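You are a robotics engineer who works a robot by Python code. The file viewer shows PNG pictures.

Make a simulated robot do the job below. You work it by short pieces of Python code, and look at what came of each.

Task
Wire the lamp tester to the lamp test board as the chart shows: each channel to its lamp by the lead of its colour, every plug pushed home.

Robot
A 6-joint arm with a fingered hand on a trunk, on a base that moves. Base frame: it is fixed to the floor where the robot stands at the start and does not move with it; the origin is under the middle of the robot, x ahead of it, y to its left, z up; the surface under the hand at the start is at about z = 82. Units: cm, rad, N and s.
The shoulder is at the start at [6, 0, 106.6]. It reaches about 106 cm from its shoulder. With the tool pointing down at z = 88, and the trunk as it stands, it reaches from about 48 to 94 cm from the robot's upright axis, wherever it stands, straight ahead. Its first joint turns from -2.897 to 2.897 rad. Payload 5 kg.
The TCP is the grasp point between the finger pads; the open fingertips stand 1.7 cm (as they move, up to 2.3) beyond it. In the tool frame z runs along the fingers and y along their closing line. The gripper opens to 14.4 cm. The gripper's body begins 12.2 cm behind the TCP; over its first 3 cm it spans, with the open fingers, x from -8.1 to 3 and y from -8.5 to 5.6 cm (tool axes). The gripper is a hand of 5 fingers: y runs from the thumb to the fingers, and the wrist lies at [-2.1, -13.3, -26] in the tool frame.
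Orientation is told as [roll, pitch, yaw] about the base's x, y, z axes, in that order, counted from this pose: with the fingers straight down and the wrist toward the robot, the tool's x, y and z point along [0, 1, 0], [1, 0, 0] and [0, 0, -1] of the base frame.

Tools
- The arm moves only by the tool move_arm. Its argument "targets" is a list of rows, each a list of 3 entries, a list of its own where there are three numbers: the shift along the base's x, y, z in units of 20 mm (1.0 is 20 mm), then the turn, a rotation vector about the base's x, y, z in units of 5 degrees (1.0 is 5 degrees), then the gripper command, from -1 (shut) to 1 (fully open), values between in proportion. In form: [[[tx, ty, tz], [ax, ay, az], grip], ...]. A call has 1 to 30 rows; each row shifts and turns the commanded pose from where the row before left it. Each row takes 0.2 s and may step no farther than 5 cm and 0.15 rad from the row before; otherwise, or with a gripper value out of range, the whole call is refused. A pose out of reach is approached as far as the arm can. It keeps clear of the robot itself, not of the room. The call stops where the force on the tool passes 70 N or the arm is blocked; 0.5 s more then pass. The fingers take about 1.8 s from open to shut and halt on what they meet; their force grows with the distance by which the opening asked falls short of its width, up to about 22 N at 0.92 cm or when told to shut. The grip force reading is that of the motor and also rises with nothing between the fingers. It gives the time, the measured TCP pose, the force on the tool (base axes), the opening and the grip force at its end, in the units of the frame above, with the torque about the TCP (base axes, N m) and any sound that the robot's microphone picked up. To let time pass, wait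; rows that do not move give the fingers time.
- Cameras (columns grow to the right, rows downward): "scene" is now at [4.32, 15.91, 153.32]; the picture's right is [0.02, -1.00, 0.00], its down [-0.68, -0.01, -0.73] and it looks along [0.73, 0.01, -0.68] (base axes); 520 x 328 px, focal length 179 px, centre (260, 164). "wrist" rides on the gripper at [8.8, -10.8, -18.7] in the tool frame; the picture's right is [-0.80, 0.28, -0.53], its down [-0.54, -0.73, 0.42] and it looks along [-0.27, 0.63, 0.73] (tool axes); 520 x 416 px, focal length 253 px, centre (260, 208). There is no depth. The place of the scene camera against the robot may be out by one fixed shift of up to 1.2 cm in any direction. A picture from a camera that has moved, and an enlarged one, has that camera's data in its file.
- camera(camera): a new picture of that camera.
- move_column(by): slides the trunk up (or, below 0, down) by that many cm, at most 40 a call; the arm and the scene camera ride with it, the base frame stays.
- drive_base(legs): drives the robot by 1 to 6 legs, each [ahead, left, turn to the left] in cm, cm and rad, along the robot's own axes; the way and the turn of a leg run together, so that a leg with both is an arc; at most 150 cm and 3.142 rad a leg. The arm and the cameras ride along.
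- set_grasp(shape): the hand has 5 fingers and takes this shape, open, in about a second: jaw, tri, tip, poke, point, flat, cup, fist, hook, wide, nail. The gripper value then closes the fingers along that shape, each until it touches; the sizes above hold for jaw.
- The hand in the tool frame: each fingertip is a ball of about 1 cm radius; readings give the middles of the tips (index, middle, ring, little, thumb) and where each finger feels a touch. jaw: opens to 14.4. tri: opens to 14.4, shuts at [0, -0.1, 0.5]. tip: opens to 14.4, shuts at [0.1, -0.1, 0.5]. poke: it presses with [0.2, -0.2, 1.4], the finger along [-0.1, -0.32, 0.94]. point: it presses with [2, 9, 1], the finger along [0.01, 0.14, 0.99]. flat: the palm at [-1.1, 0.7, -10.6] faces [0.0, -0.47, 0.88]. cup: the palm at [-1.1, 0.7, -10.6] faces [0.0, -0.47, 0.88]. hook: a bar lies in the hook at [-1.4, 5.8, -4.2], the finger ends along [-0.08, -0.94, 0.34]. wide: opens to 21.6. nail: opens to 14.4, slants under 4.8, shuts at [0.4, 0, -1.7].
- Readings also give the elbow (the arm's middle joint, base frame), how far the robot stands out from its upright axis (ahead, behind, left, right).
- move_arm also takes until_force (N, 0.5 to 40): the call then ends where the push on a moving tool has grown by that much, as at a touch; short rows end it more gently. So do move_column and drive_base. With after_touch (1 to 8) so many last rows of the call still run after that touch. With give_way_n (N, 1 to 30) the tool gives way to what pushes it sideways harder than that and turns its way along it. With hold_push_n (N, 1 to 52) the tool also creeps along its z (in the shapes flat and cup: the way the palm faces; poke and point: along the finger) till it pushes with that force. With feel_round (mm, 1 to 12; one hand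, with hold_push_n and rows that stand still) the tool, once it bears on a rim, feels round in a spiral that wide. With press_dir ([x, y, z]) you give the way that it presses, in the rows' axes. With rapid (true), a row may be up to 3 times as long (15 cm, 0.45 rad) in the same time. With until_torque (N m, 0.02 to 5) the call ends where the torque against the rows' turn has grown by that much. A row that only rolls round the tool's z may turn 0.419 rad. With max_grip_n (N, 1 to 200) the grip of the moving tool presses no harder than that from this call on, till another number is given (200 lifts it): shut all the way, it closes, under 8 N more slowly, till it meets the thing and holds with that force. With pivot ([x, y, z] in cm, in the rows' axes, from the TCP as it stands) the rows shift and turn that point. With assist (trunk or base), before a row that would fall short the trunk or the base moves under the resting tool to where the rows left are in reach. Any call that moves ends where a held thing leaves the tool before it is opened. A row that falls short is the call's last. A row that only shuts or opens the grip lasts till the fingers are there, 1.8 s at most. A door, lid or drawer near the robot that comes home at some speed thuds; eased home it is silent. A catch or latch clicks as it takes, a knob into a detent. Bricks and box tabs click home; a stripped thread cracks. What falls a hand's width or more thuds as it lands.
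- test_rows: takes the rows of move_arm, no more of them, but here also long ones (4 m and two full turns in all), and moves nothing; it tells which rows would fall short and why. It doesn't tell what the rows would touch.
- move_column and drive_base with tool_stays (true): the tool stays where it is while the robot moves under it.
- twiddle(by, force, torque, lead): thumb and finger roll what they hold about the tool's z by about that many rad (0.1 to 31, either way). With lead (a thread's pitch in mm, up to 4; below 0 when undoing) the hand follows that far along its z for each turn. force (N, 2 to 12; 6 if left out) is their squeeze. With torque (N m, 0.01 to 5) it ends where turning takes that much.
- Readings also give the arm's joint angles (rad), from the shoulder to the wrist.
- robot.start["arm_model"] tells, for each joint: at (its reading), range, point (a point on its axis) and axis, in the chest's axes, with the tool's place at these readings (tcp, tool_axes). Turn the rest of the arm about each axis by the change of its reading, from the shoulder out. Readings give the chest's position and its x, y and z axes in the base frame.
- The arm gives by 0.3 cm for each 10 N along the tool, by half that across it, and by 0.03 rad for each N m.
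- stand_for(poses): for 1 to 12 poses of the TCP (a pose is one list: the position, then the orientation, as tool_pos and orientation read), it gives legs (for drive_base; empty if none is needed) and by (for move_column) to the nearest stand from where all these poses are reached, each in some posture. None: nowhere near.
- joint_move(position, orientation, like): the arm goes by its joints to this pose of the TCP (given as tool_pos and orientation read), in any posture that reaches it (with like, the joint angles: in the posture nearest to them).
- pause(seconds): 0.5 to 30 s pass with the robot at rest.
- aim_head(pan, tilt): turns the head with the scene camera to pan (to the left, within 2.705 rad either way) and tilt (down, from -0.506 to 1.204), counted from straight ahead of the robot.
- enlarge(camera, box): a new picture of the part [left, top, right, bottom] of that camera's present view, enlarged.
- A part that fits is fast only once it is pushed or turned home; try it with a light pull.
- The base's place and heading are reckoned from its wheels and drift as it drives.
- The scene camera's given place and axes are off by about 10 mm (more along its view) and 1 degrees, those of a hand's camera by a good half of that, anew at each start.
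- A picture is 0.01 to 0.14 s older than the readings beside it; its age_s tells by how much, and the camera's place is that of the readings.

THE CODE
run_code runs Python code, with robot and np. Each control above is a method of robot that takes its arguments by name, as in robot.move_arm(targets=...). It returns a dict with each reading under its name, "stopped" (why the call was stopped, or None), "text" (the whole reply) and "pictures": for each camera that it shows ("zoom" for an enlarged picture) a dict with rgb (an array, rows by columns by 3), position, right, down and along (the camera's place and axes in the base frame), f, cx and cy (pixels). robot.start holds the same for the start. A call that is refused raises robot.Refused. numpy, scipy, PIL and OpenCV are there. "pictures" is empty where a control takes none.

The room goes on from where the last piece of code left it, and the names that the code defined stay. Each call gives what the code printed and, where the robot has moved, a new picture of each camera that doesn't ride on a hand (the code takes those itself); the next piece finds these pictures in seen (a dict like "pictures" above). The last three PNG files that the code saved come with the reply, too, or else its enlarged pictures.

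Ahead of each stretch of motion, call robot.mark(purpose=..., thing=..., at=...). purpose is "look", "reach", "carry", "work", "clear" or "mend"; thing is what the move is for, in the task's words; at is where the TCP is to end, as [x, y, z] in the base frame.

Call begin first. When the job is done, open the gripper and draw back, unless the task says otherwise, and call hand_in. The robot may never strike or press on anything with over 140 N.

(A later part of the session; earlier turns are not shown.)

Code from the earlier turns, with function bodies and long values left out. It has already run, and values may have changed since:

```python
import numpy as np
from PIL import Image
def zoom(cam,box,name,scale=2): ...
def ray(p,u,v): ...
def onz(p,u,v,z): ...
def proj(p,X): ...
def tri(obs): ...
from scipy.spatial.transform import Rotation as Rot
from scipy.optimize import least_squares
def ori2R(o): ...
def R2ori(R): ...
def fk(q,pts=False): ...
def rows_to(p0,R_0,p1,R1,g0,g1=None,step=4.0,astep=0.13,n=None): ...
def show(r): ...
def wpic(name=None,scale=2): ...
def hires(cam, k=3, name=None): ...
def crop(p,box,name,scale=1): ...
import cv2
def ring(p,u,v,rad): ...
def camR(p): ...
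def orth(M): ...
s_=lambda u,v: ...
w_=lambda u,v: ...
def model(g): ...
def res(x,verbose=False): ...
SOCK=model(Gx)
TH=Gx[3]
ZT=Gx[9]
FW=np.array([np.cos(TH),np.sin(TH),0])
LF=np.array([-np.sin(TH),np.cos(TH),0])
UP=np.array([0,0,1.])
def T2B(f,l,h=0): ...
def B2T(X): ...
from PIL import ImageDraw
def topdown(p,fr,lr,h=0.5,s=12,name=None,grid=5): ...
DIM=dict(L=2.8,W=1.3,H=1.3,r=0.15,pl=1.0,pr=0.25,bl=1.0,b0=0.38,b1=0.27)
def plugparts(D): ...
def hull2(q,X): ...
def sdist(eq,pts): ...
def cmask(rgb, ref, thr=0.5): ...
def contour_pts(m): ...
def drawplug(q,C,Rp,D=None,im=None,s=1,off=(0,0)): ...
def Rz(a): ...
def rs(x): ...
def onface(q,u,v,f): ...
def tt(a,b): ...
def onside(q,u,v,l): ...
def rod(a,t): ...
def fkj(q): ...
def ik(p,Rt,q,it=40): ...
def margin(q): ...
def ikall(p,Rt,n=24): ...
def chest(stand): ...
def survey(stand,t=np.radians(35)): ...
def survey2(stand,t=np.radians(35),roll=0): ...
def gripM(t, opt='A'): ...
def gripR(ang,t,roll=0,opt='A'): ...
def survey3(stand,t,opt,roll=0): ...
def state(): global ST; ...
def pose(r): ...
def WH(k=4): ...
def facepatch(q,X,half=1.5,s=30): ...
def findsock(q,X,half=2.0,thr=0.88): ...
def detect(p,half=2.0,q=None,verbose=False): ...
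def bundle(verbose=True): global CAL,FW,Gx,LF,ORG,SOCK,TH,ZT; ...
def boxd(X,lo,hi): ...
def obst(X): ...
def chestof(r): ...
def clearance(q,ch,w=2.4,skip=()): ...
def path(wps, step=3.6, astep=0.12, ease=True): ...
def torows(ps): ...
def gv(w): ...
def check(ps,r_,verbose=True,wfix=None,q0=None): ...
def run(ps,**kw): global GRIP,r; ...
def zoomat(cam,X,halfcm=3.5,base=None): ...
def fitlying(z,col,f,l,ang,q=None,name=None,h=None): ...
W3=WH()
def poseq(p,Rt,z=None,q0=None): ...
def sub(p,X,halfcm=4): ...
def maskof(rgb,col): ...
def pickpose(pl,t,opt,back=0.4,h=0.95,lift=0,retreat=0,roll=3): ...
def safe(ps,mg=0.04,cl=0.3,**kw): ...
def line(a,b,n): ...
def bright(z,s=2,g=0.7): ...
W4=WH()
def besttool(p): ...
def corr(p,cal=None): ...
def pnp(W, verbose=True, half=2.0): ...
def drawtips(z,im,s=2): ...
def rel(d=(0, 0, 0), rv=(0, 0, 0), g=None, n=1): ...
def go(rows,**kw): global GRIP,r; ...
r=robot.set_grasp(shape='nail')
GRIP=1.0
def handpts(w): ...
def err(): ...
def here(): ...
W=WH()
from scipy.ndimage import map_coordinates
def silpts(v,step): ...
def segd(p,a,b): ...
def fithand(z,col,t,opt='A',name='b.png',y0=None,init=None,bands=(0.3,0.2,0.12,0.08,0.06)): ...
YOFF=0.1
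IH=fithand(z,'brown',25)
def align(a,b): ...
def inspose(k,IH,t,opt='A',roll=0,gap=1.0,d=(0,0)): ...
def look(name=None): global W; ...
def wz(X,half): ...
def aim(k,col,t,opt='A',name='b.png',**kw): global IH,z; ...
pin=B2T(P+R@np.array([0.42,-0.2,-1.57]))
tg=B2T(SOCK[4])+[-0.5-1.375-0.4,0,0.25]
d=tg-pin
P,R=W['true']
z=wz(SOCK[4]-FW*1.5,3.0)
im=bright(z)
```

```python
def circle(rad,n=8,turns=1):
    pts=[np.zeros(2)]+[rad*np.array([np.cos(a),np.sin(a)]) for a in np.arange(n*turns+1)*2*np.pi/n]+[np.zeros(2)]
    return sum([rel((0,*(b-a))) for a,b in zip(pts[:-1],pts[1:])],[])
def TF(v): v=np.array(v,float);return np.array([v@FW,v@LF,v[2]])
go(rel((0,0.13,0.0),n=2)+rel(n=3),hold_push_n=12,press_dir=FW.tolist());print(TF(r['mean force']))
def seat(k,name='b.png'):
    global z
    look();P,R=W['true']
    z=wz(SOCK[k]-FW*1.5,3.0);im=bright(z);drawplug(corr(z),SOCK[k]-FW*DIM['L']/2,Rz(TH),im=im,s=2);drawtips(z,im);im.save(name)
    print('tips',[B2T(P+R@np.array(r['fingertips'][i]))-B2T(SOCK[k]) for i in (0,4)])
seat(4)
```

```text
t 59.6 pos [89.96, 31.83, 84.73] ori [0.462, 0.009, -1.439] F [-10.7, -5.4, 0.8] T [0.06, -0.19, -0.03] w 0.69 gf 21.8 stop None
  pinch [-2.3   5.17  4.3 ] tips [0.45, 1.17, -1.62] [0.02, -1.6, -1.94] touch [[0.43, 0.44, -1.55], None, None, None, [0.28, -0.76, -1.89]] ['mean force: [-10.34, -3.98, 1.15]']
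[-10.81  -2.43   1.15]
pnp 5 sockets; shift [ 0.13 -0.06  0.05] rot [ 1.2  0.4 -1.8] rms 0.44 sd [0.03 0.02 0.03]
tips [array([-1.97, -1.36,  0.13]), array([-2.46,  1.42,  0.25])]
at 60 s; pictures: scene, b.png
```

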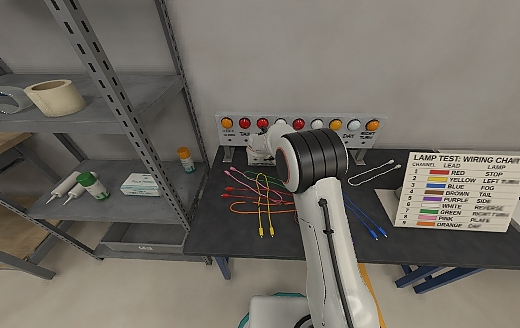

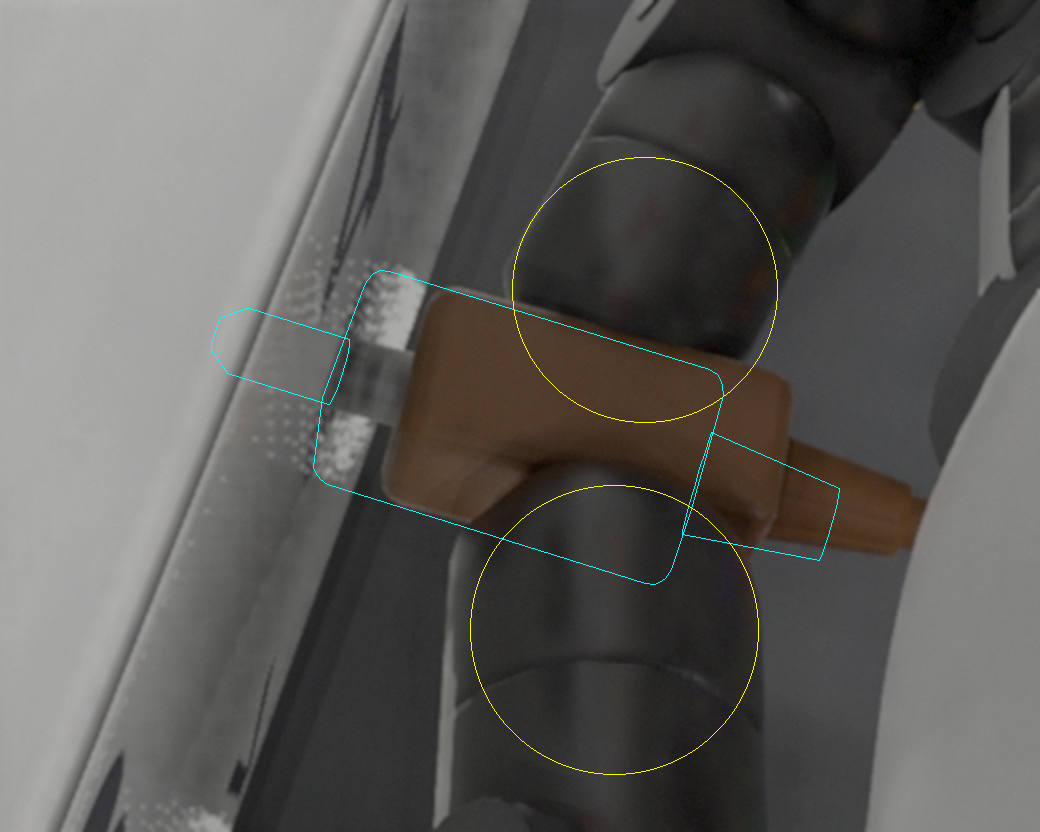

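```python
go(rel((0,0.05,0))+circle(0.15,8,1)+rel(n=2),hold_push_n=16,press_dir=FW.tolist());print(TF(r['mean force']));print(r['text'])
seat(4)
```

```text
t 62.5 pos [90.44, 31.87, 84.77] ori [0.462, 0.011, -1.441] F [-16.4, -3.9, 2.2] T [0.07, -0.26, 0.01] w 0.67 gf 22.1 stop None
  pinch [-1.81  5.14  4.34] tips [0.45, 1.17, -1.62] [0.0, -1.58, -2.05] touch [[0.35, 0.52, -1.58], None, None, None, [0.09, -0.83, -1.81]] ['mean force: [-14.36, -4.47, 1.63]']
[-14.86  -2.33   1.63]
clock: 62.5
tool_pos: [90.44, 31.87, 84.77]
orientation: [0.462, 0.011, -1.441]
contact_force: [-16.4, -3.9, 2.2]
mean force: [-14.36, -4.47, 1.63]
wrist_torque: [0.07, -0.26, 0.01]
gripper_width: 0.67
grasp_force: 22.1
shape: nail
fingertips: [[0.45, 1.17, -1.62], [-1.2, -0.33, -8.43], [-3.49, -0.65, -9.25], [-5.17, -0.83, -9.99], [0.0, -1.58, -2.05]]
touch: [[0.35, 0.52, -1.58], -, -, -, [0.09, -0.83, -1.81]]
joint angles: [-0.304, 0.665, 0.0, 1.559, -1.265, 1.157, 2.327]
elbow: [43.71, 27.6, 129.34]
joints allow a turn about the tool's z of: [2.094, -1.396]
trunk travel left (down, up): [-44.6, 14.4]
robot x, y, heading: [15.84, 15.43, 0.158]
stands out: [77.4, 31.9, 31.9, 31.9]
chest position: [15.73, 15.56, 103.69]
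chest axes: [[0.9877, 0.1564, -0.0002], [-0.1564, 0.9877, -0.0007], [0.0001, 0.0007, 1.0]]
head pan, tilt: [0.016, 0.752]
pnp 5 sockets; shift [ 0.13 -0.05  0.13] rot [ 0.2  0.2 -2.5] rms 0.45 sd [0.03 0.02 0.03]
tips [array([-1.57, -1.35,  0.16]), array([-2.12,  1.4 ,  0.37])]
at 62 s; pictures: scene, b.png
```

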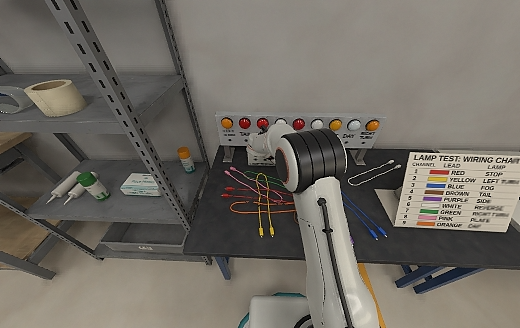

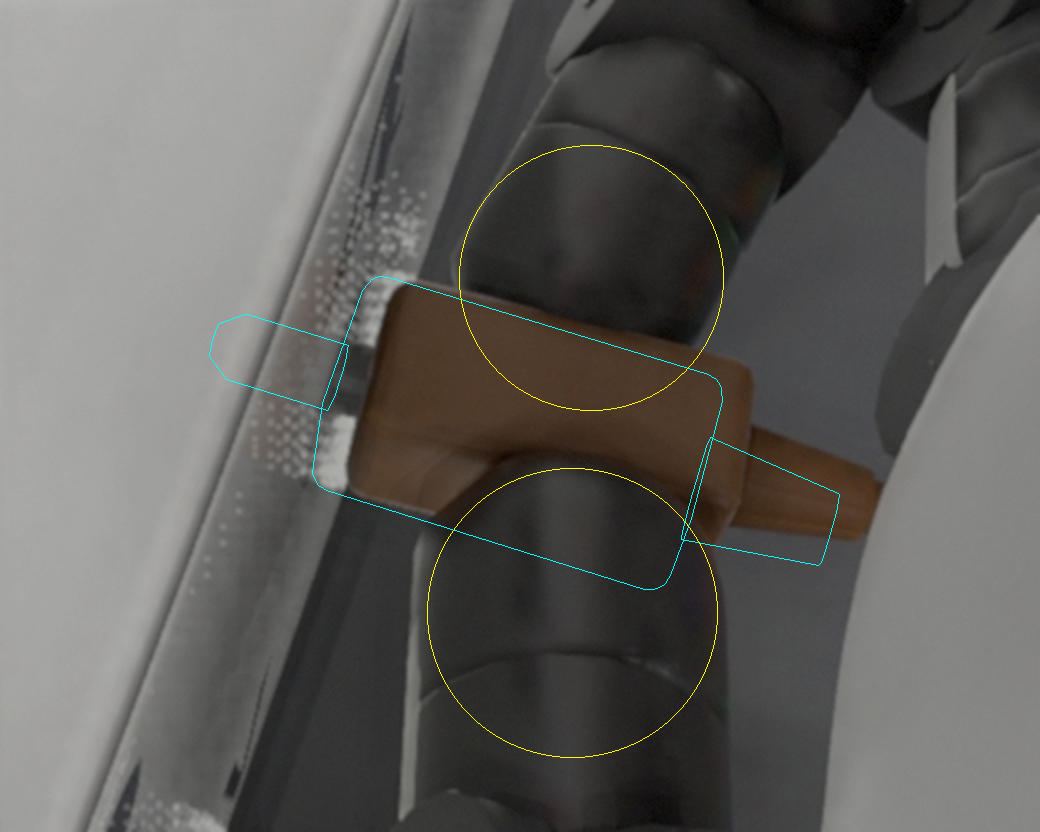

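```python
go(rel((0,0.03,-0.06))+circle(0.12,8,1)+rel(n=3),hold_push_n=19,press_dir=FW.tolist());print(TF(r['mean force']));print(r['text'].split('\n')[-3:])
seat(4)
```

```text
t 65.4 pos [90.5, 31.87, 84.75] ori [0.46, 0.01, -1.438] F [-20.9, -3.2, 4.1] T [0.11, -0.28, -0.11] w 0.78 gf 22.2 stop None
  pinch [-1.75  5.13  4.32] tips [0.45, 1.17, -1.62] [-0.07, -1.52, -1.94] touch [[0.41, 0.48, -1.64], None, None, None, [-0.01, -0.66, -1.94]] ['mean force: [-17.82, -4.74, 3.57]', 'heard: snap']
[-18.32  -2.09   3.57]
['chest axes: [[0.9877, 0.1563, 0.0001], [-0.1563, 0.9877, -0.0007], [-0.0002, 0.0007, 1.0]]', 'head pan, tilt: [0.016, 0.752]', 'heard: snap']
pnp 5 sockets; shift [ 0.18 -0.01  0.1 ] rot [ 0.7  0.4 -1.5] rms 0.52 sd [0.03 0.02 0.03]
tips [array([-1.32, -1.28,  0.19]), array([-1.89,  1.42,  0.28])]
at 65 s; pictures: scene, b.png
```

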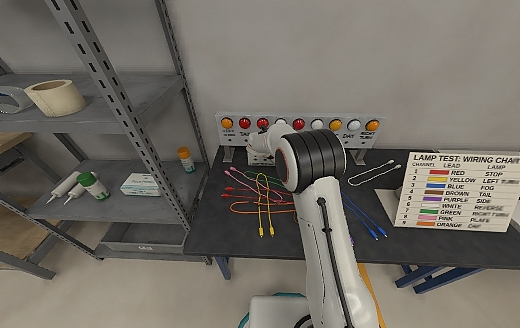

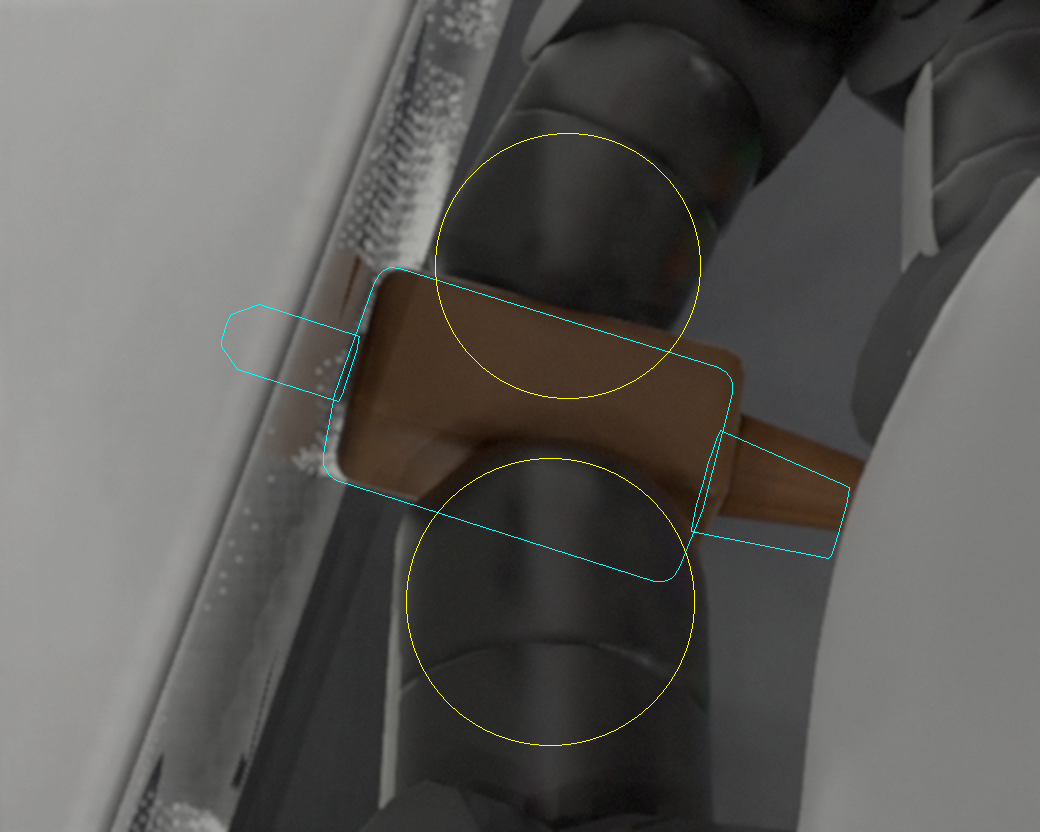

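```python
go(rel(n=6),hold_push_n=3,press_dir=(-FW).tolist());print(TF(r['mean force']),TF(r['contact_force']))
seat(4)
```

```text
t 66.8 pos [90.37, 32.15, 84.77] ori [0.454, 0.01, -1.432] F [4.3, -0.2, 1.7] T [0.01, 0.09, -0.02] w 0.67 gf 22.1 stop None
  pinch [-1.83  5.42  4.34] tips [0.54, 1.22, -1.43] [0.21, -1.59, -1.84] touch [[0.53, 0.45, -1.61], None, None, None, [0.25, -0.81, -1.95]] ['mean force: [1.18, -1.2, 1.41]']
[ 0.99 -1.36  1.41] [ 4.22 -0.82  1.7 ]
pnp 7 sockets; shift [ 0.08 -0.08  0.1 ] rot [-0.1  0.4 -1.6] rms 0.53 sd [0.02 0.02 0.02]
tips [array([-1.47, -1.24,  0.02]), array([-1.93,  1.58,  0.28])]
at 67 s; pictures: scene, b.png
```

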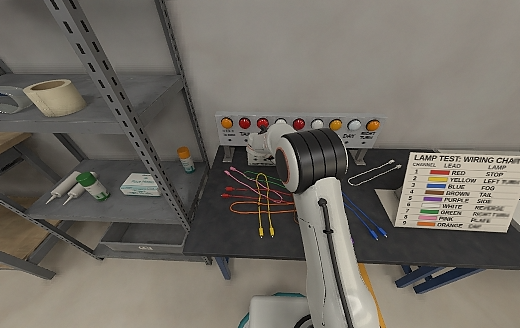

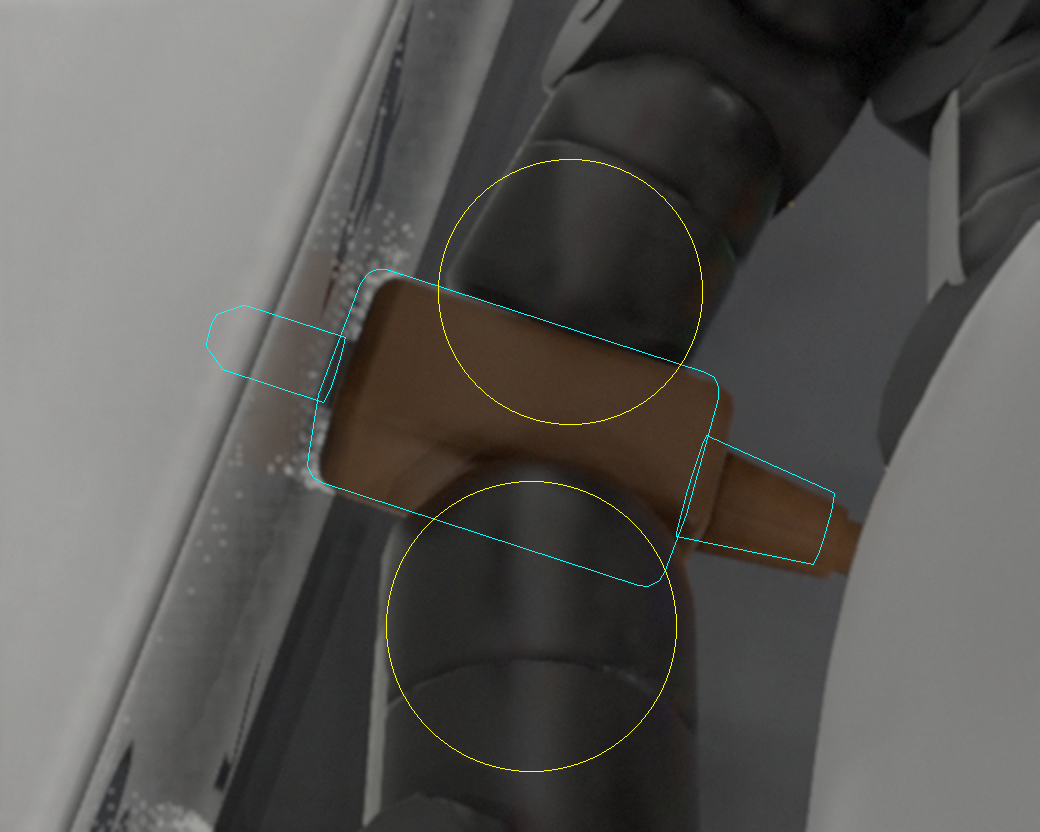

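```python
# lamp profile from an earlier side view
q=corr(W4);im=Image.fromarray(W3['rgb']).crop((0,0,1000,500));q=corr(W3);d=ImageDraw.Draw(im)
for i in (-1,-2,-3):
    for dep,rad,c in ((0,3.0,(0,255,255)),(0.7,3.0,(0,255,0)),(2.0,1.8,(255,255,0)),(2.6,0.1,(255,0,255))):
        X=np.array([T2B(5-dep,8.6*i+rad*np.cos(a),23.2+rad*np.sin(a)) for a in np.linspace(0,6.29,40)]);d.line([tuple(a) for a in proj(q,X)],fill=c)
im.save('a.png')
def edgefit(z,mk,x,prior,occ,hidepin=False,bands=(0.3,0.2,0.12,0.08,0.06),name=None,xs=None):
    q=corr(z);parts=plugparts(DIM);C,Rp=mk(x);sc=q['f']/((C-q['position'])@q['along'])
    hulls=lambda x:(lambda C,Rp:[hull2(q,C+pt@Rp.T) for pt in parts])(*mk(x))
    img=cv2.GaussianBlur(z['rgb'].astype(np.float32),(0,0),1.0)
    for band in bands:
        H=hulls(x);E=[];C,Rp=mk(x);ax=proj(q,C+Rp[:,0])-proj(q,C);ax/=np.linalg.norm(ax)
        for i,(v,eq) in enumerate(H):
            p,n=silpts(v,0.06*sc);k=~occ(p)&(p>3).all(1)&(p<np.array(img.shape[1::-1])-3).all(1)
            for j in range(3):
                if j!=i: k&=sdist(H[j][1],p)>0.07*sc
            if i==1: k&=np.abs(n@ax)<0.6
            if i==2 and hidepin: k&=False
            p,n=p[k],n[k];s=np.arange(-band*sc,band*sc+.1,0.5)
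            if len(p)==0 or len(s)<3: E.append(np.zeros((0,2)));continue
            g=p[:,None]+s[None,:,None]*n[:,None]
            val=np.stack([map_coordinates(img[...,c],[g[...,1]-.5,g[...,0]-.5],order=1,mode='nearest') for c in range(3)],-1)
            gr=np.linalg.norm(np.gradient(val,axis=1),axis=2)*np.exp(-0.5*(s/(band*sc))**2);a=gr.argmax(1);ok=(gr.max(1)>1.2)&(a>0)&(a<len(s)-1)
            E.append((p+s[a][:,None]*n)[ok])
        npr=len(prior(x))
        so=least_squares(lambda x:np.concatenate([sdist(h[1],e)/sc/0.03 for h,e in zip(hulls(x),E)]+[prior(x)]),x,loss='soft_l1',f_scale=0.7,x_scale=xs or 1.0);x=so.x
    if name:
        im=bright(z,1.5);drawplug(q,*mk(x),im=im,s=1.5);im.save(name)
    return x,[len(e) for e in E],0.03*np.std(so.fun[:len(so.fun)-npr])
def occluder(z):
    if 'tool' not in z: return lambda p:np.zeros(len(p),bool)
    q=corr(z);P,R=besttool(z);ti,tt_=np.array(r['fingertips'][0]),np.array(r['fingertips'][4])
    pj=lambda a:proj(q,P+R@np.array(a));rad=lambda a,rr:rr*q['f']/((P+R@np.array(a)-q['position'])@q['along'])
    return lambda p:(segd(p,pj(tt_),pj(tt_+[-.1,-2.9,-.5]))<rad(tt_,1.25))|(segd(p,pj(ti),pj(ti+[0,1.7,-1.7]))<rad(ti,1.05))
def coarse(z,col,mk,xs,occ,reach=1.2):
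    q=corr(z);parts=plugparts(DIM);m=maskof(z['rgb'],col).astype(np.float32)*2-1;yy,xx=np.mgrid[:m.shape[0],:m.shape[1]]
    m[occ(np.c_[xx.ravel(),yy.ravel()]+.5).reshape(m.shape)]=0;best=None
    for x in xs:
        C,Rp=mk(x);c0=proj(q,C);sc=q['f']/((C-q['position'])@q['along']);K=int(3*sc);tp=np.zeros((2*K+1,)*2,np.uint8)
        for pt in parts[:2]: cv2.fillConvexPoly(tp,np.round(hull2(q,C+pt@Rp.T)[0]-c0+K).astype(np.int32),1)
        s=cv2.filter2D(m,-1,tp.astype(np.float32),borderType=cv2.BORDER_CONSTANT);s[np.hypot(xx-c0[0],yy-c0[1])>reach*sc]=-1e9
        j,i=np.unravel_index(s.argmax(),s.shape)
        if best is None or s[j,i]>best[0]: best=(s[j,i],x,i+.5,j+.5)
    return best
def lying(z,col,pl,name='b.png',span=20,reach=1.2):
    h=DIM['H']/2;mk=lambda x:(T2B(x[0],x[1],h),Rz(TH+x[2]));occ=occluder(z)
    b=coarse(z,col,mk,[np.array([pl[0],pl[1],np.radians(pl[2]+a)]) for a in np.arange(-span,span+1,5)],occ,reach)
    X=B2T(onz(corr(z),b[2],b[3],ZT+h))
    x,n,rms=edgefit(z,mk,np.array([X[0],X[1],b[1][2]]),lambda x:np.zeros(0),occ,name=name,xs=[1,1,.3])
    print(col,'lies at',x[:2],'angle %.1f'%np.degrees(x[2]),n,'rms %.3f'%rms);return (x[0],x[1],np.degrees(x[2]))
def fithand(z,col,t,opt='A',name='b.png',init=None,hidepin=False,y0=None):
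    P,R=besttool(z);Rn=gripM(np.radians(t),opt).T;ti,tt_=np.array(r['fingertips'][0]),np.array(r['fingertips'][4])
    if y0 is None: y0=(ti[1]+tt_[1])/2+YOFF
    C0=np.array([0.4,y0,-1.65])+Rn@np.array([0.4,0,-0.6]);mt=lambda x:(C0+x[:3],Rn@Rot.from_rotvec(x[3:]).as_matrix())
    mk=lambda x:(P+R@mt(x)[0],R@mt(x)[1]);occ=occluder(z)
    if init is None:
        b=coarse(z,col,mk,[np.array([0,0,0,0,a,0]) for a in np.radians(np.arange(-24,25,6))],occ)
        o,d=ray(corr(z),b[2],b[3]);o=R.T@(o-P);d=R.T@d;x=np.r_[o+d*(y0-o[1])/d[1]-C0,b[1][3:]]
    else: x=np.array(init)
    x,n,rms=edgefit(z,mk,x,lambda x:np.array([x[1]/0.006,x[3]/0.03,x[4]/0.05,x[5]/0.012]),occ,hidepin,name=name,xs=[1,1,1,.3,.3,.3])
    C,Rp=mt(x);tip=C+Rp[:,0]*(DIM['L']/2+DIM['pl'])
    print('in hand: centre',C,'tip',tip,'roll,pitch,yaw',np.degrees(x[3:]).round(1),n,'rms %.3f'%rms)
    return dict(C=C,R=Rp,tip=tip,x=x)
PIN=np.array([0.4,-0.05,-1.68]);WOP=1.8
def pickpose(pl,t,opt,back=0.45,h=1.2,lift=0,retreat=0,roll=0,side=0):
    # roll>0 lifts the thumb's side; side>0 shifts toward the thumb
    f,l,a=pl;a=np.radians(a);sg=1 if opt=='A' else -1;Rg=gripR(a,np.radians(t),np.radians(sg*roll),opt)
    X=T2B(f-(back+retreat)*np.cos(a)-sg*side*np.sin(a),l-(back+retreat)*np.sin(a)+sg*side*np.cos(a),h+lift);return X-Rg@PIN,Rg
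b2=(-7.18,-12.17,-0.2)
P,R,_=here();g=gv(WOP+0.2);H1=pickpose(b2,25,'A',lift=2.8)
ps=[(P,R,-1),(P,R,g),(P,R,g)]+path([(P,R,g),(P+UP*2.2-FW*0.6,R,g),((P+H1[0])/2+UP*3-FW*1,H1[1],g),(*H1,g)],step=3)[1:]
safe(ps,cl=0.1,wfix=2)
robot.mark(purpose='reach',thing='second plug of the brown lead',at=pickpose(b2,25,'A')[0].tolist())
run(ps);print(r['fingertips'])
look('c.png');b2=lying(wz(T2B(b2[0],b2[1],1),3.5),'brown',b2)
```

```text
rows 11 ik True margin 0.62 maxdq 0.06 min|q6| 0.87 end [-0.02  0.47  1.88 -1.36  0.87  2.38] clear [(0.9, 'tester', 'itip'), (0.9, 'tester', 'ttip'), (1.0, 'tester', 'tip'), (1.5, 'tester', 'idip')]
t 70.7 pos [86.53, 13.69, 84.19] ori [0.445, 0.001, -1.429] F [-0.3, -1.0, 0.5] T [0.02, -0.02, 0.02] w 2.18 gf 0.0 stop None
  table frame [ -7.84 -12.35   2.1 ] miss [-0.54 -0.21 -0.21] [ 2. -8. -1.] q [-0.014, 0.463, 0.0, 1.906, -1.377, 0.852, 2.416]
[[0.4, 2.08, -1.61], [-1.26, -0.49, -6.67], [-3.56, -1.03, -7.75], [-5.11, -1.1, -8.81], [0.25, -2.21, -1.83]]
pnp 6 sockets; shift [0.16 0.   0.08] rot [-0.3  0.5 -1.9] rms 0.42 sd [0.01 0.01 0.02]
brown lies at [ -7.   -11.97] angle 3.7 [61, 0, 34] rms 0.011
at 71 s; pictures: scene, a.png, c.png, b.png
```

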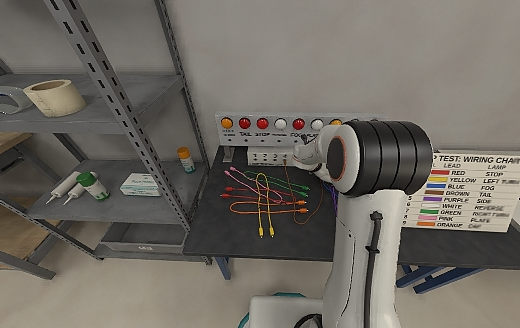

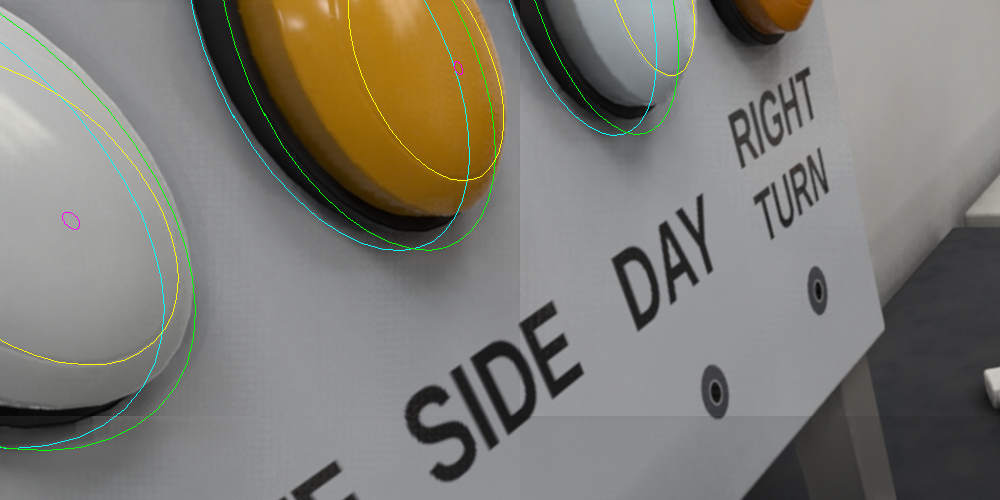

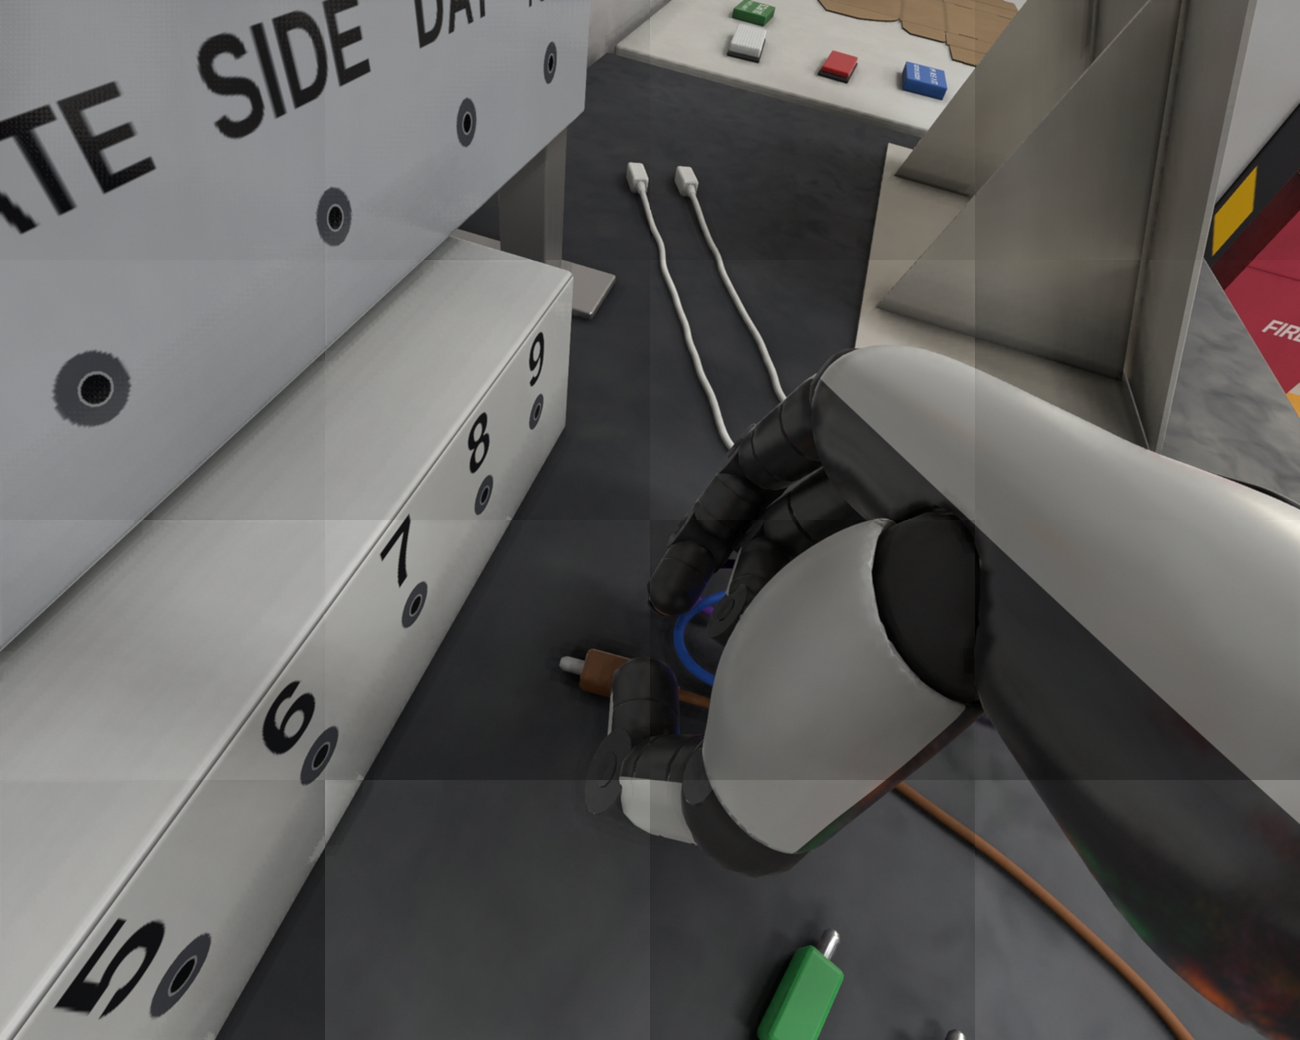

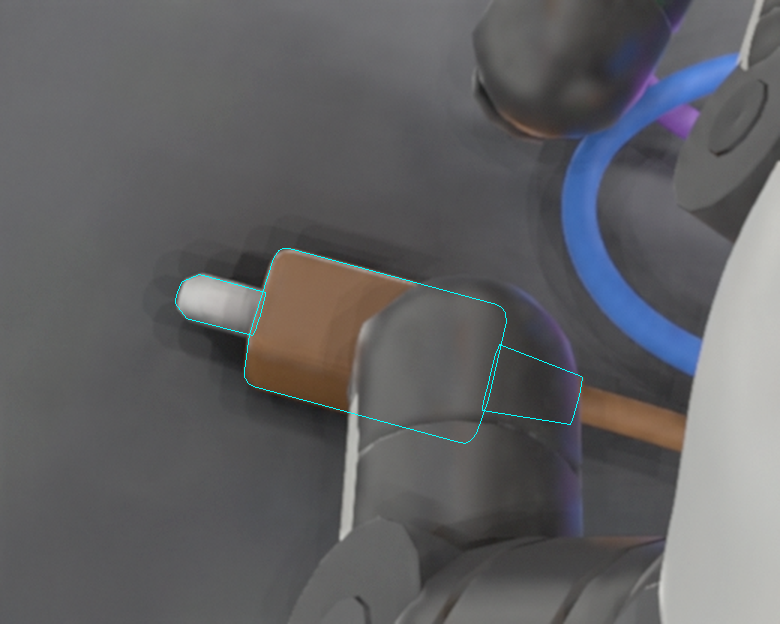

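```python
def touches():
    P,R=pose(r);return [(i,B2T(P+R@np.array(t))) for i,t in enumerate(r.get('touch') or []) if t]
def descend(pl,t,opt='A',g=None,back=0.35,**kw):
    g=gv(WOP) if g is None else g
    A1=(*pickpose(pl,t,opt,back=back,lift=1.3,**kw),g);A2=(*pickpose(pl,t,opt,back=back,lift=0.45,**kw),g);A3=(*pickpose(pl,t,opt,back=back,lift=-0.55,**kw),g)
    ps=line(here(),A1,2)+line(A1,A2,2)[1:]+line(A2,A3,6)[1:]
    c=check(ps,r,wfix=2);assert c['ok'] and c['margin']>0.03
    run(ps,until_force=2.5);P,R=pose(r);print('  pinch',B2T(P+R@PIN),'touches',touches(),r['fingertips'][0],r['fingertips'][4])
descend(b2,25,g=gv(1.8))
z=zoomat('wrist',pose(r)[0],3);im=bright(z,1.5);drawtips(z,im,1.5);im.save('a.png')
```

```text
rows 10 ik True margin 0.51 maxdq 0.04 min|q6| 0.77 end [-0.    0.53  1.9  -1.45  0.77  2.49] clear [(1.2, 'table', 'idip'), (1.2, 'table', 'rpip'), (1.3, 'table', 'rdip'), (1.4, 'table', 'lpip')]
t 72.5 pos [87.15, 14.24, 82.37] ori [0.434, -0.003, -1.357] F [0.3, -0.3, 1.1] T [-0.06, 0.0, 0.01] w 1.93 gf 0.1 stop stopped in row 5: the force on the tool changed by as much as was asked; the commanded pose now lies on the row's line, as far along as the tool got
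  table frame [ -7.15 -11.89   0.28] miss [-0.17  0.1   1.32] [-3.  2.  3.] q [-0.007, 0.499, 0.0, 1.906, -1.426, 0.784, 2.443]
  pinch [ -7.5  -11.86   1.98] touches [] [0.43, 2.04, -1.59] [0.29, -2.1, -1.83]
at 73 s; pictures: scene, a.png
```

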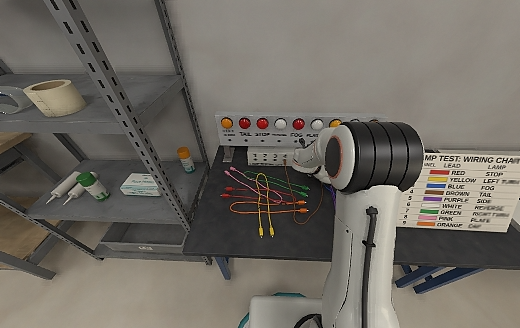

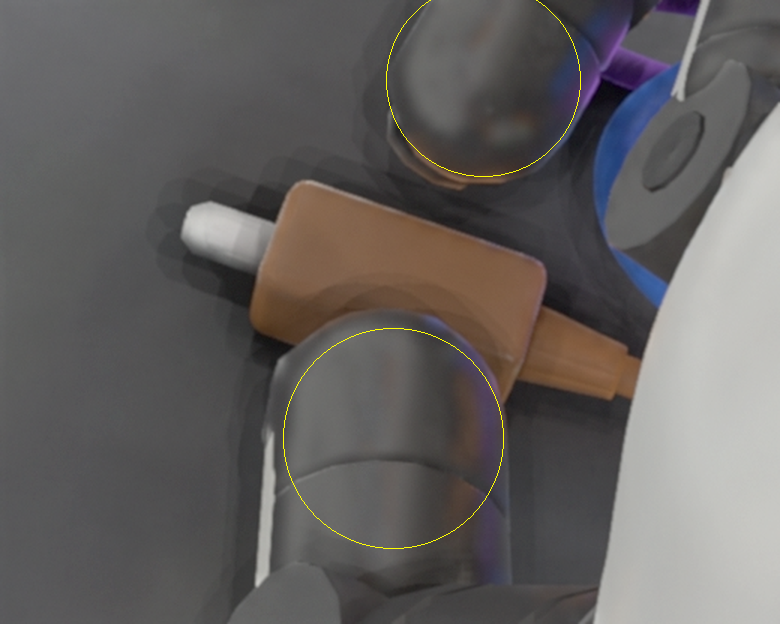

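```python
go(rel(n=4),hold_push_n=3,press_dir=[0,0,-1]);print(touches(),r['fingertips'],r['mean force'],r['wrist_torque'])
```

```text
t 73.8 pos [87.24, 14.23, 82.22] ori [0.435, -0.003, -1.357] F [0.1, 0.2, 1.1] T [-0.07, 0.01, 0.03] w 1.89 gf 0.0 stop None
  pinch [ -7.41 -11.89   1.83] tips [0.36, 1.87, -1.6] [0.29, -2.1, -1.83] touch None ['mean force: [0.45, 0.03, 1.49]']
[] [[0.36, 1.87, -1.6], [-1.15, -0.61, -6.7], [-3.57, -1.04, -7.85], [-5.11, -1.1, -8.81], [0.29, -2.1, -1.83]] [0.45, 0.03, 1.49] [-0.07, 0.01, 0.03]
at 74 s; pictures: scene
```

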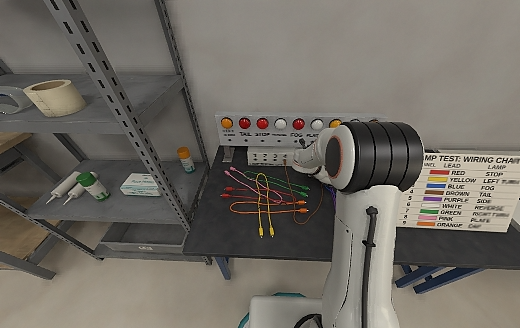

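```python
go(rel((0.05,0,-0.9),n=7),until_force=5);print(touches(),r['fingertips'],r['wrist_torque'])
z=zoomat('wrist',pose(r)[0],4);im=bright(z,1.5);drawtips(z,im,1.5);im.save('a.png')
```

```text
t 75.6 pos [87.35, 14.13, 81.59] ori [0.434, -0.01, -1.356] F [0.8, -2.9, 6.0] T [-0.2, 0.01, 0.03] w 2.01 gf 0.1 stop None
  pinch [ -7.32 -11.99   1.19] tips [0.44, 2.18, -1.62] [0.29, -2.1, -1.83] touch None []
[] [[0.44, 2.18, -1.62], [-1.22, -0.49, -6.68], [-3.57, -1.04, -7.85], [-5.11, -1.1, -8.81], [0.29, -2.1, -1.83]] [-0.2, 0.01, 0.03]
at 76 s; pictures: scene, a.png
```

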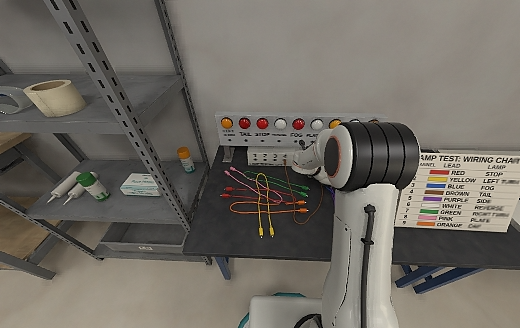

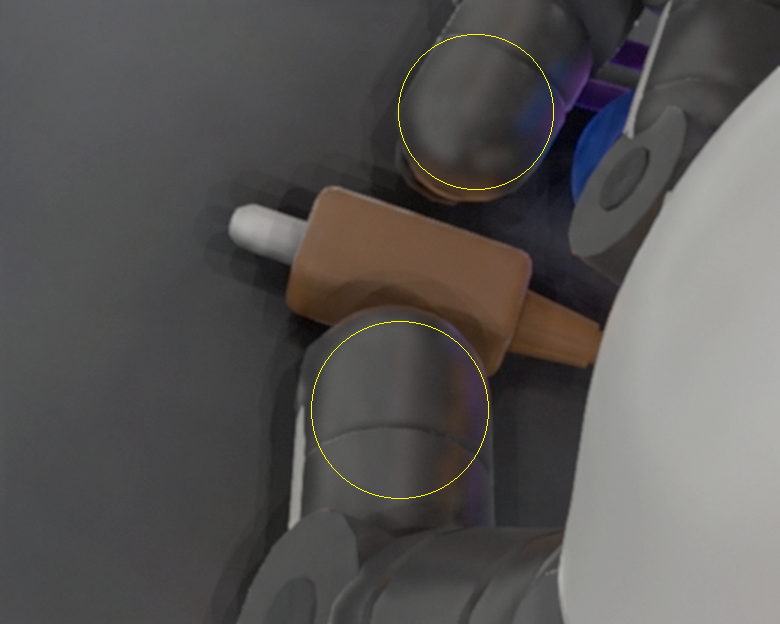

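```python
go(rel(g=-1,n=2),max_grip_n=10);print(touches())
go(rel(g=-1,n=2),max_grip_n=200);print(touches())
z=zoomat('wrist',pose(r)[0],3);IH=fithand(z,'brown',25)
```

```text
t 76.7 pos [87.31, 14.29, 81.46] ori [0.435, -0.002, -1.356] F [-1.3, 0.7, 4.3] T [0.0, 0.07, 0.01] w 1.57 gf 0.1 stop None
  pinch [ -7.33 -11.84   1.07] tips [0.44, 2.0, -1.58] [0.46, -1.32, -1.84] touch [[-0.22, 1.3, -0.97], None, None, None, [-0.32, -1.6, -0.92]] ['mean force: [-0.11, -0.51, 4.57]']
[(0, array([ -7.5 , -13.21,   0.16])), (4, array([ -7.77, -10.32,   0.07]))]
t 77.6 pos [87.22, 14.22, 81.29] ori [0.435, -0.002, -1.356] F [-0.6, 0.4, 1.8] T [-0.01, -0.02, 0.02] w 1.24 gf 20.9 stop None
  pinch [ -7.43 -11.89   0.9 ] tips [0.34, 1.85, -1.66] [0.38, -1.29, -1.88] touch [[0.16, 1.0, -1.52], None, None, None, [0.16, -0.51, -1.47]] ['mean force: [-0.15, 0.65, 3.06]']
[(0, array([ -7.51, -12.95,   0.65])), (4, array([ -7.59, -11.45,   0.6 ]))]
in hand: centre [ 0.47  0.38 -1.26] tip [ 2.56  0.39 -0.25] roll,pitch,yaw [-0.1  1.  -0.2] [45, 32, 34] rms 0.013
at 78 s; pictures: scene, b.png
```

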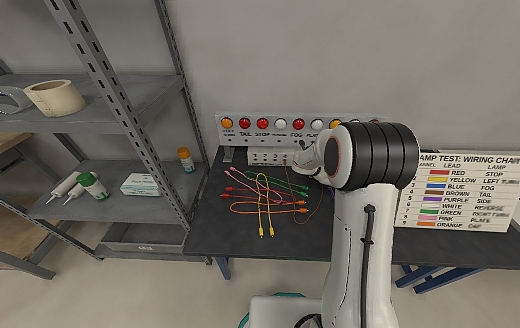

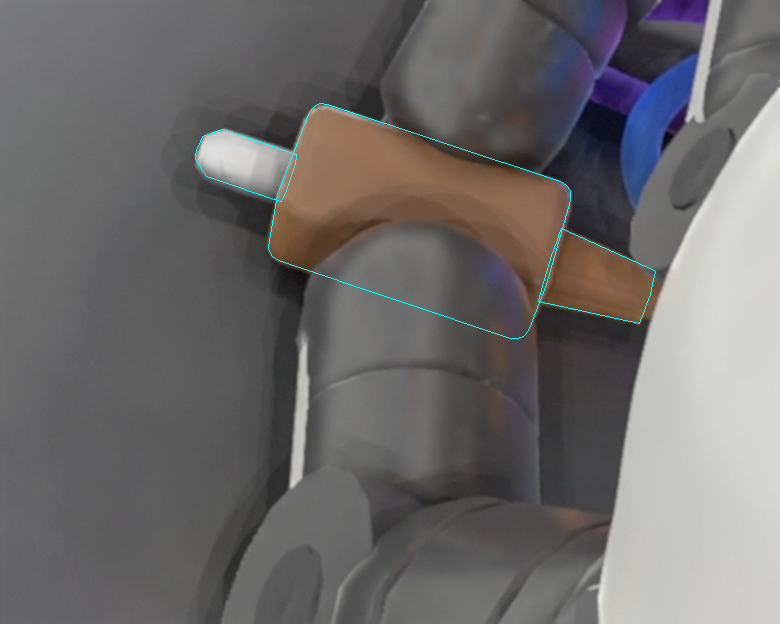

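```python
robot.mark(purpose='carry',thing='plug of the brown lead to the TAIL lamp',at=inspose('TAIL',IH,25,gap=-0.9)[0].tolist())
P,R=pose(r);A=inspose('TAIL',IH,25,roll=5)
ps=path([(P,R,-1),(P+UP*4,R,-1),(P+UP*26-FW*3+LF*3,R,-1)]);safe(ps,wfix=1.3)
run(ps);print(r['fingertips'],r['touch'])
S=hires('scene',6);topdown(S,(-48,12),(-45,45),name='a.png')
z=zoomat('wrist',pose(r)[0],3);IH=fithand(z,'brown',25)
```

```text
rows 9 ik True margin 0.52 maxdq 0.11 min|q6| 0.77 end [-0.07  0.1   1.77 -1.12  1.19  1.76] clear [(1.5, 'table', 'idip'), (1.5, 'table', 'rdip'), (1.5, 'table', 'rpip'), (1.7, 'table', 'ldip')]
t 80.0 pos [83.94, 16.85, 107.37] ori [0.435, -0.002, -1.356] F [1.0, 1.5, 0.0] T [-0.08, 0.0, -0.01] w 1.02 gf 9.1 stop None
  table frame [-9.95 -8.84 25.28] miss [0.13 0.1  0.08] [-0.  0. -0.] q [-0.066, 0.106, 0.0, 1.761, -1.122, 1.19, 1.749]
[[0.54, 1.8, -1.65], [-1.28, -0.28, -8.43], [-3.55, -0.64, -9.31], [-5.22, -0.68, -10.1], [0.28, -1.09, -1.89]] [[0.33, 1.13, -1.45], None, None, None, [0.2, -0.13, -1.45]]
in hand: centre [ 0.4   0.45 -1.01] tip [2.48 0.44 0.02] roll,pitch,yaw [-2.4  1.3  0.4] [47, 27, 34] rms 0.014
at 80 s; pictures: scene, a.png, b.png
```

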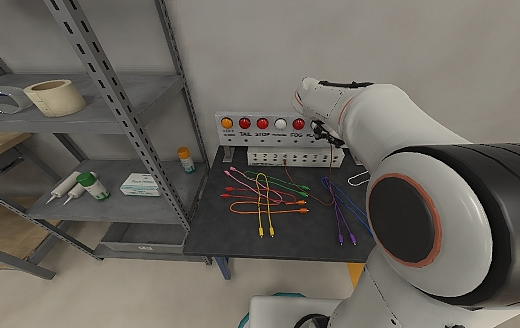

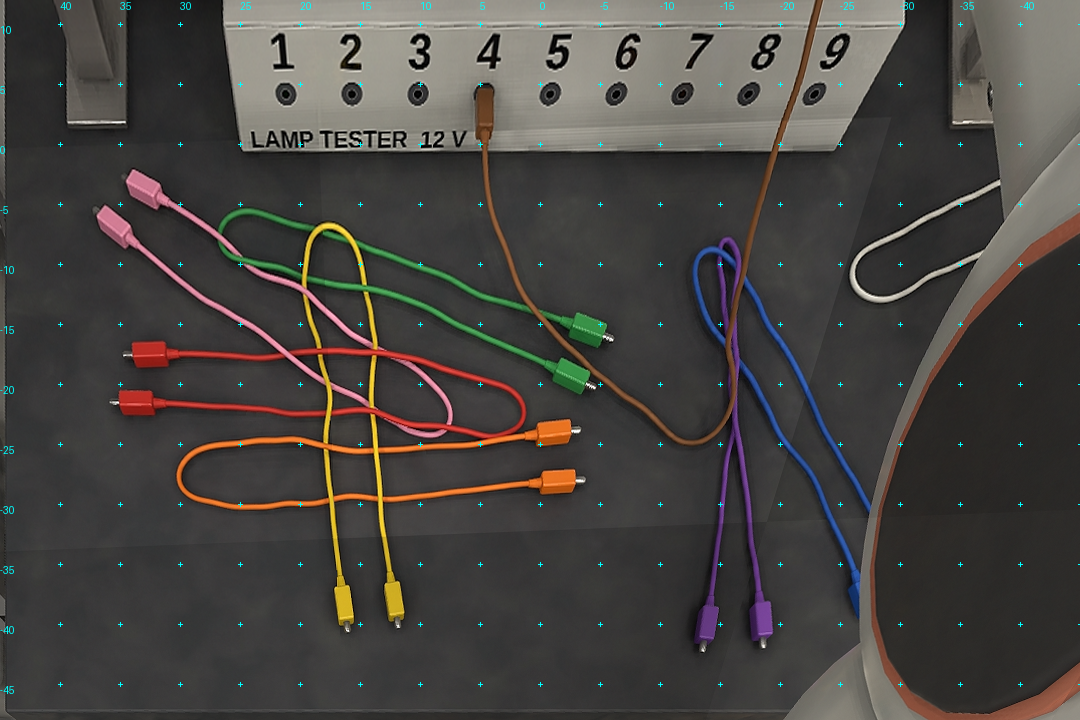

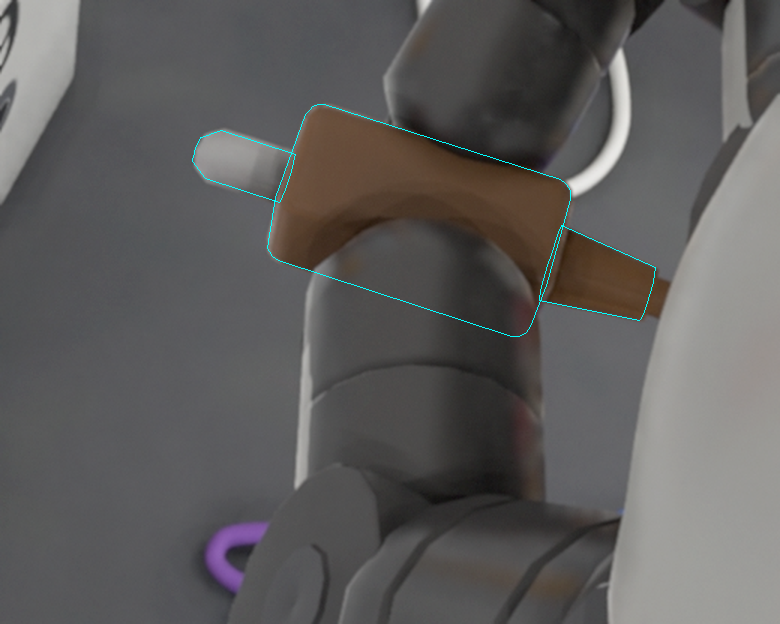

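```python
def y0est():
    ti,tt_=np.array(r['fingertips'][0]),np.array(r['fingertips'][4]);y=(ti[1]+tt_[1])/2+0.08;tc=r.get('touch')
    if tc and tc[0] and tc[4] and 1.1<tc[0][1]-tc[4][1]<1.45: y=(y+(tc[0][1]+tc[4][1])/2)/2
    return y
IH=fithand(z,'brown',25,y0=y0est(),name=None)
P,R=pose(r);A=inspose('TAIL',IH,25,roll=8,gap=1.3)
ps=path([(P,R,-1),(T2B(-12,6,40),R,-1),(T2B(-10,22,27),A[1],-1),(A[0]-FW*2.5+UP*1,A[1],-1),(*A,-1)]);c=safe(ps,wfix=1.0)
check(line((*A,-1),(A[0]+FW*2.7,A[1],-1),1),r,wfix=1.0,q0=c['q'])
run(ps);print(r['touch'])
def aim(k,col,t,opt='A',name='b.png',**kw):
    global IH,z
    P,R=W['true'] if 'true' in W else besttool(W)
    z=wz(P+R@(IH['C']+IH['R'][:,0]*1.0),3.0);IH=fithand(z,col,t,opt,name=name,y0=y0est(),**kw)
    e=B2T(P+R@IH['tip'])-B2T(SOCK[k]);ax=R@IH['R'][:,0]
    print('pin tip from socket (f,l,h)',e,'axis yaw %.1f pitch %.1f'%(np.degrees(ax@LF),np.degrees(ax[2])))
    return e
look('a.png');e=aim('TAIL','brown',25)
```

```text
in hand: centre [ 0.39  0.47 -0.99] tip [2.47 0.45 0.04] roll,pitch,yaw [-2.2  1.3  0.4] [47, 29, 34] rms 0.014
rows 19 ik True margin 0.80 maxdq 0.12 min|q6| 1.19 end [-0.54  0.86  0.94 -1.15  1.61  1.99] clear [(3.1, 'board', 'itip'), (3.2, 'board', 'tip'), (3.2, 'board', 'ttip'), (3.7, 'board', 'idip')]
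rows 1 ik True margin 0.72 maxdq 0.19 min|q6| 1.61 end [-0.52  0.97  0.75 -1.17  1.68  1.89] clear [(0.4, 'board', 'itip'), (0.5, 'board', 'tip'), (0.5, 'board', 'ttip'), (1.0, 'board', 'idip')]
t 85.2 pos [90.23, 53.39, 94.19] ori [0.46, 0.137, -1.433] F [0.2, 0.3, 0.4] T [0.0, -0.01, 0.02] w 1.01 gf 10.2 stop None
  table frame [ 1.6  26.39 12.1 ] miss [0.15 0.   0.1 ] [-2. -3. -2.] q [-0.539, 0.855, 0.0, 0.946, -1.155, 1.611, 1.99]
[[0.42, 1.1, -1.62], None, None, None, [0.27, -0.23, -1.78]]
pnp: only 0 sockets
in hand: centre [ 0.44  0.43 -1.1 ] tip [ 2.52  0.41 -0.05] roll,pitch,yaw [-1.2  1.8  0.4] [43, 31, 32] rms 0.015
pin tip from socket (f,l,h) [-1.15  0.04  0.22] axis yaw -0.0 pitch -0.3
at 85 s; pictures: scene, a.png, b.png
```

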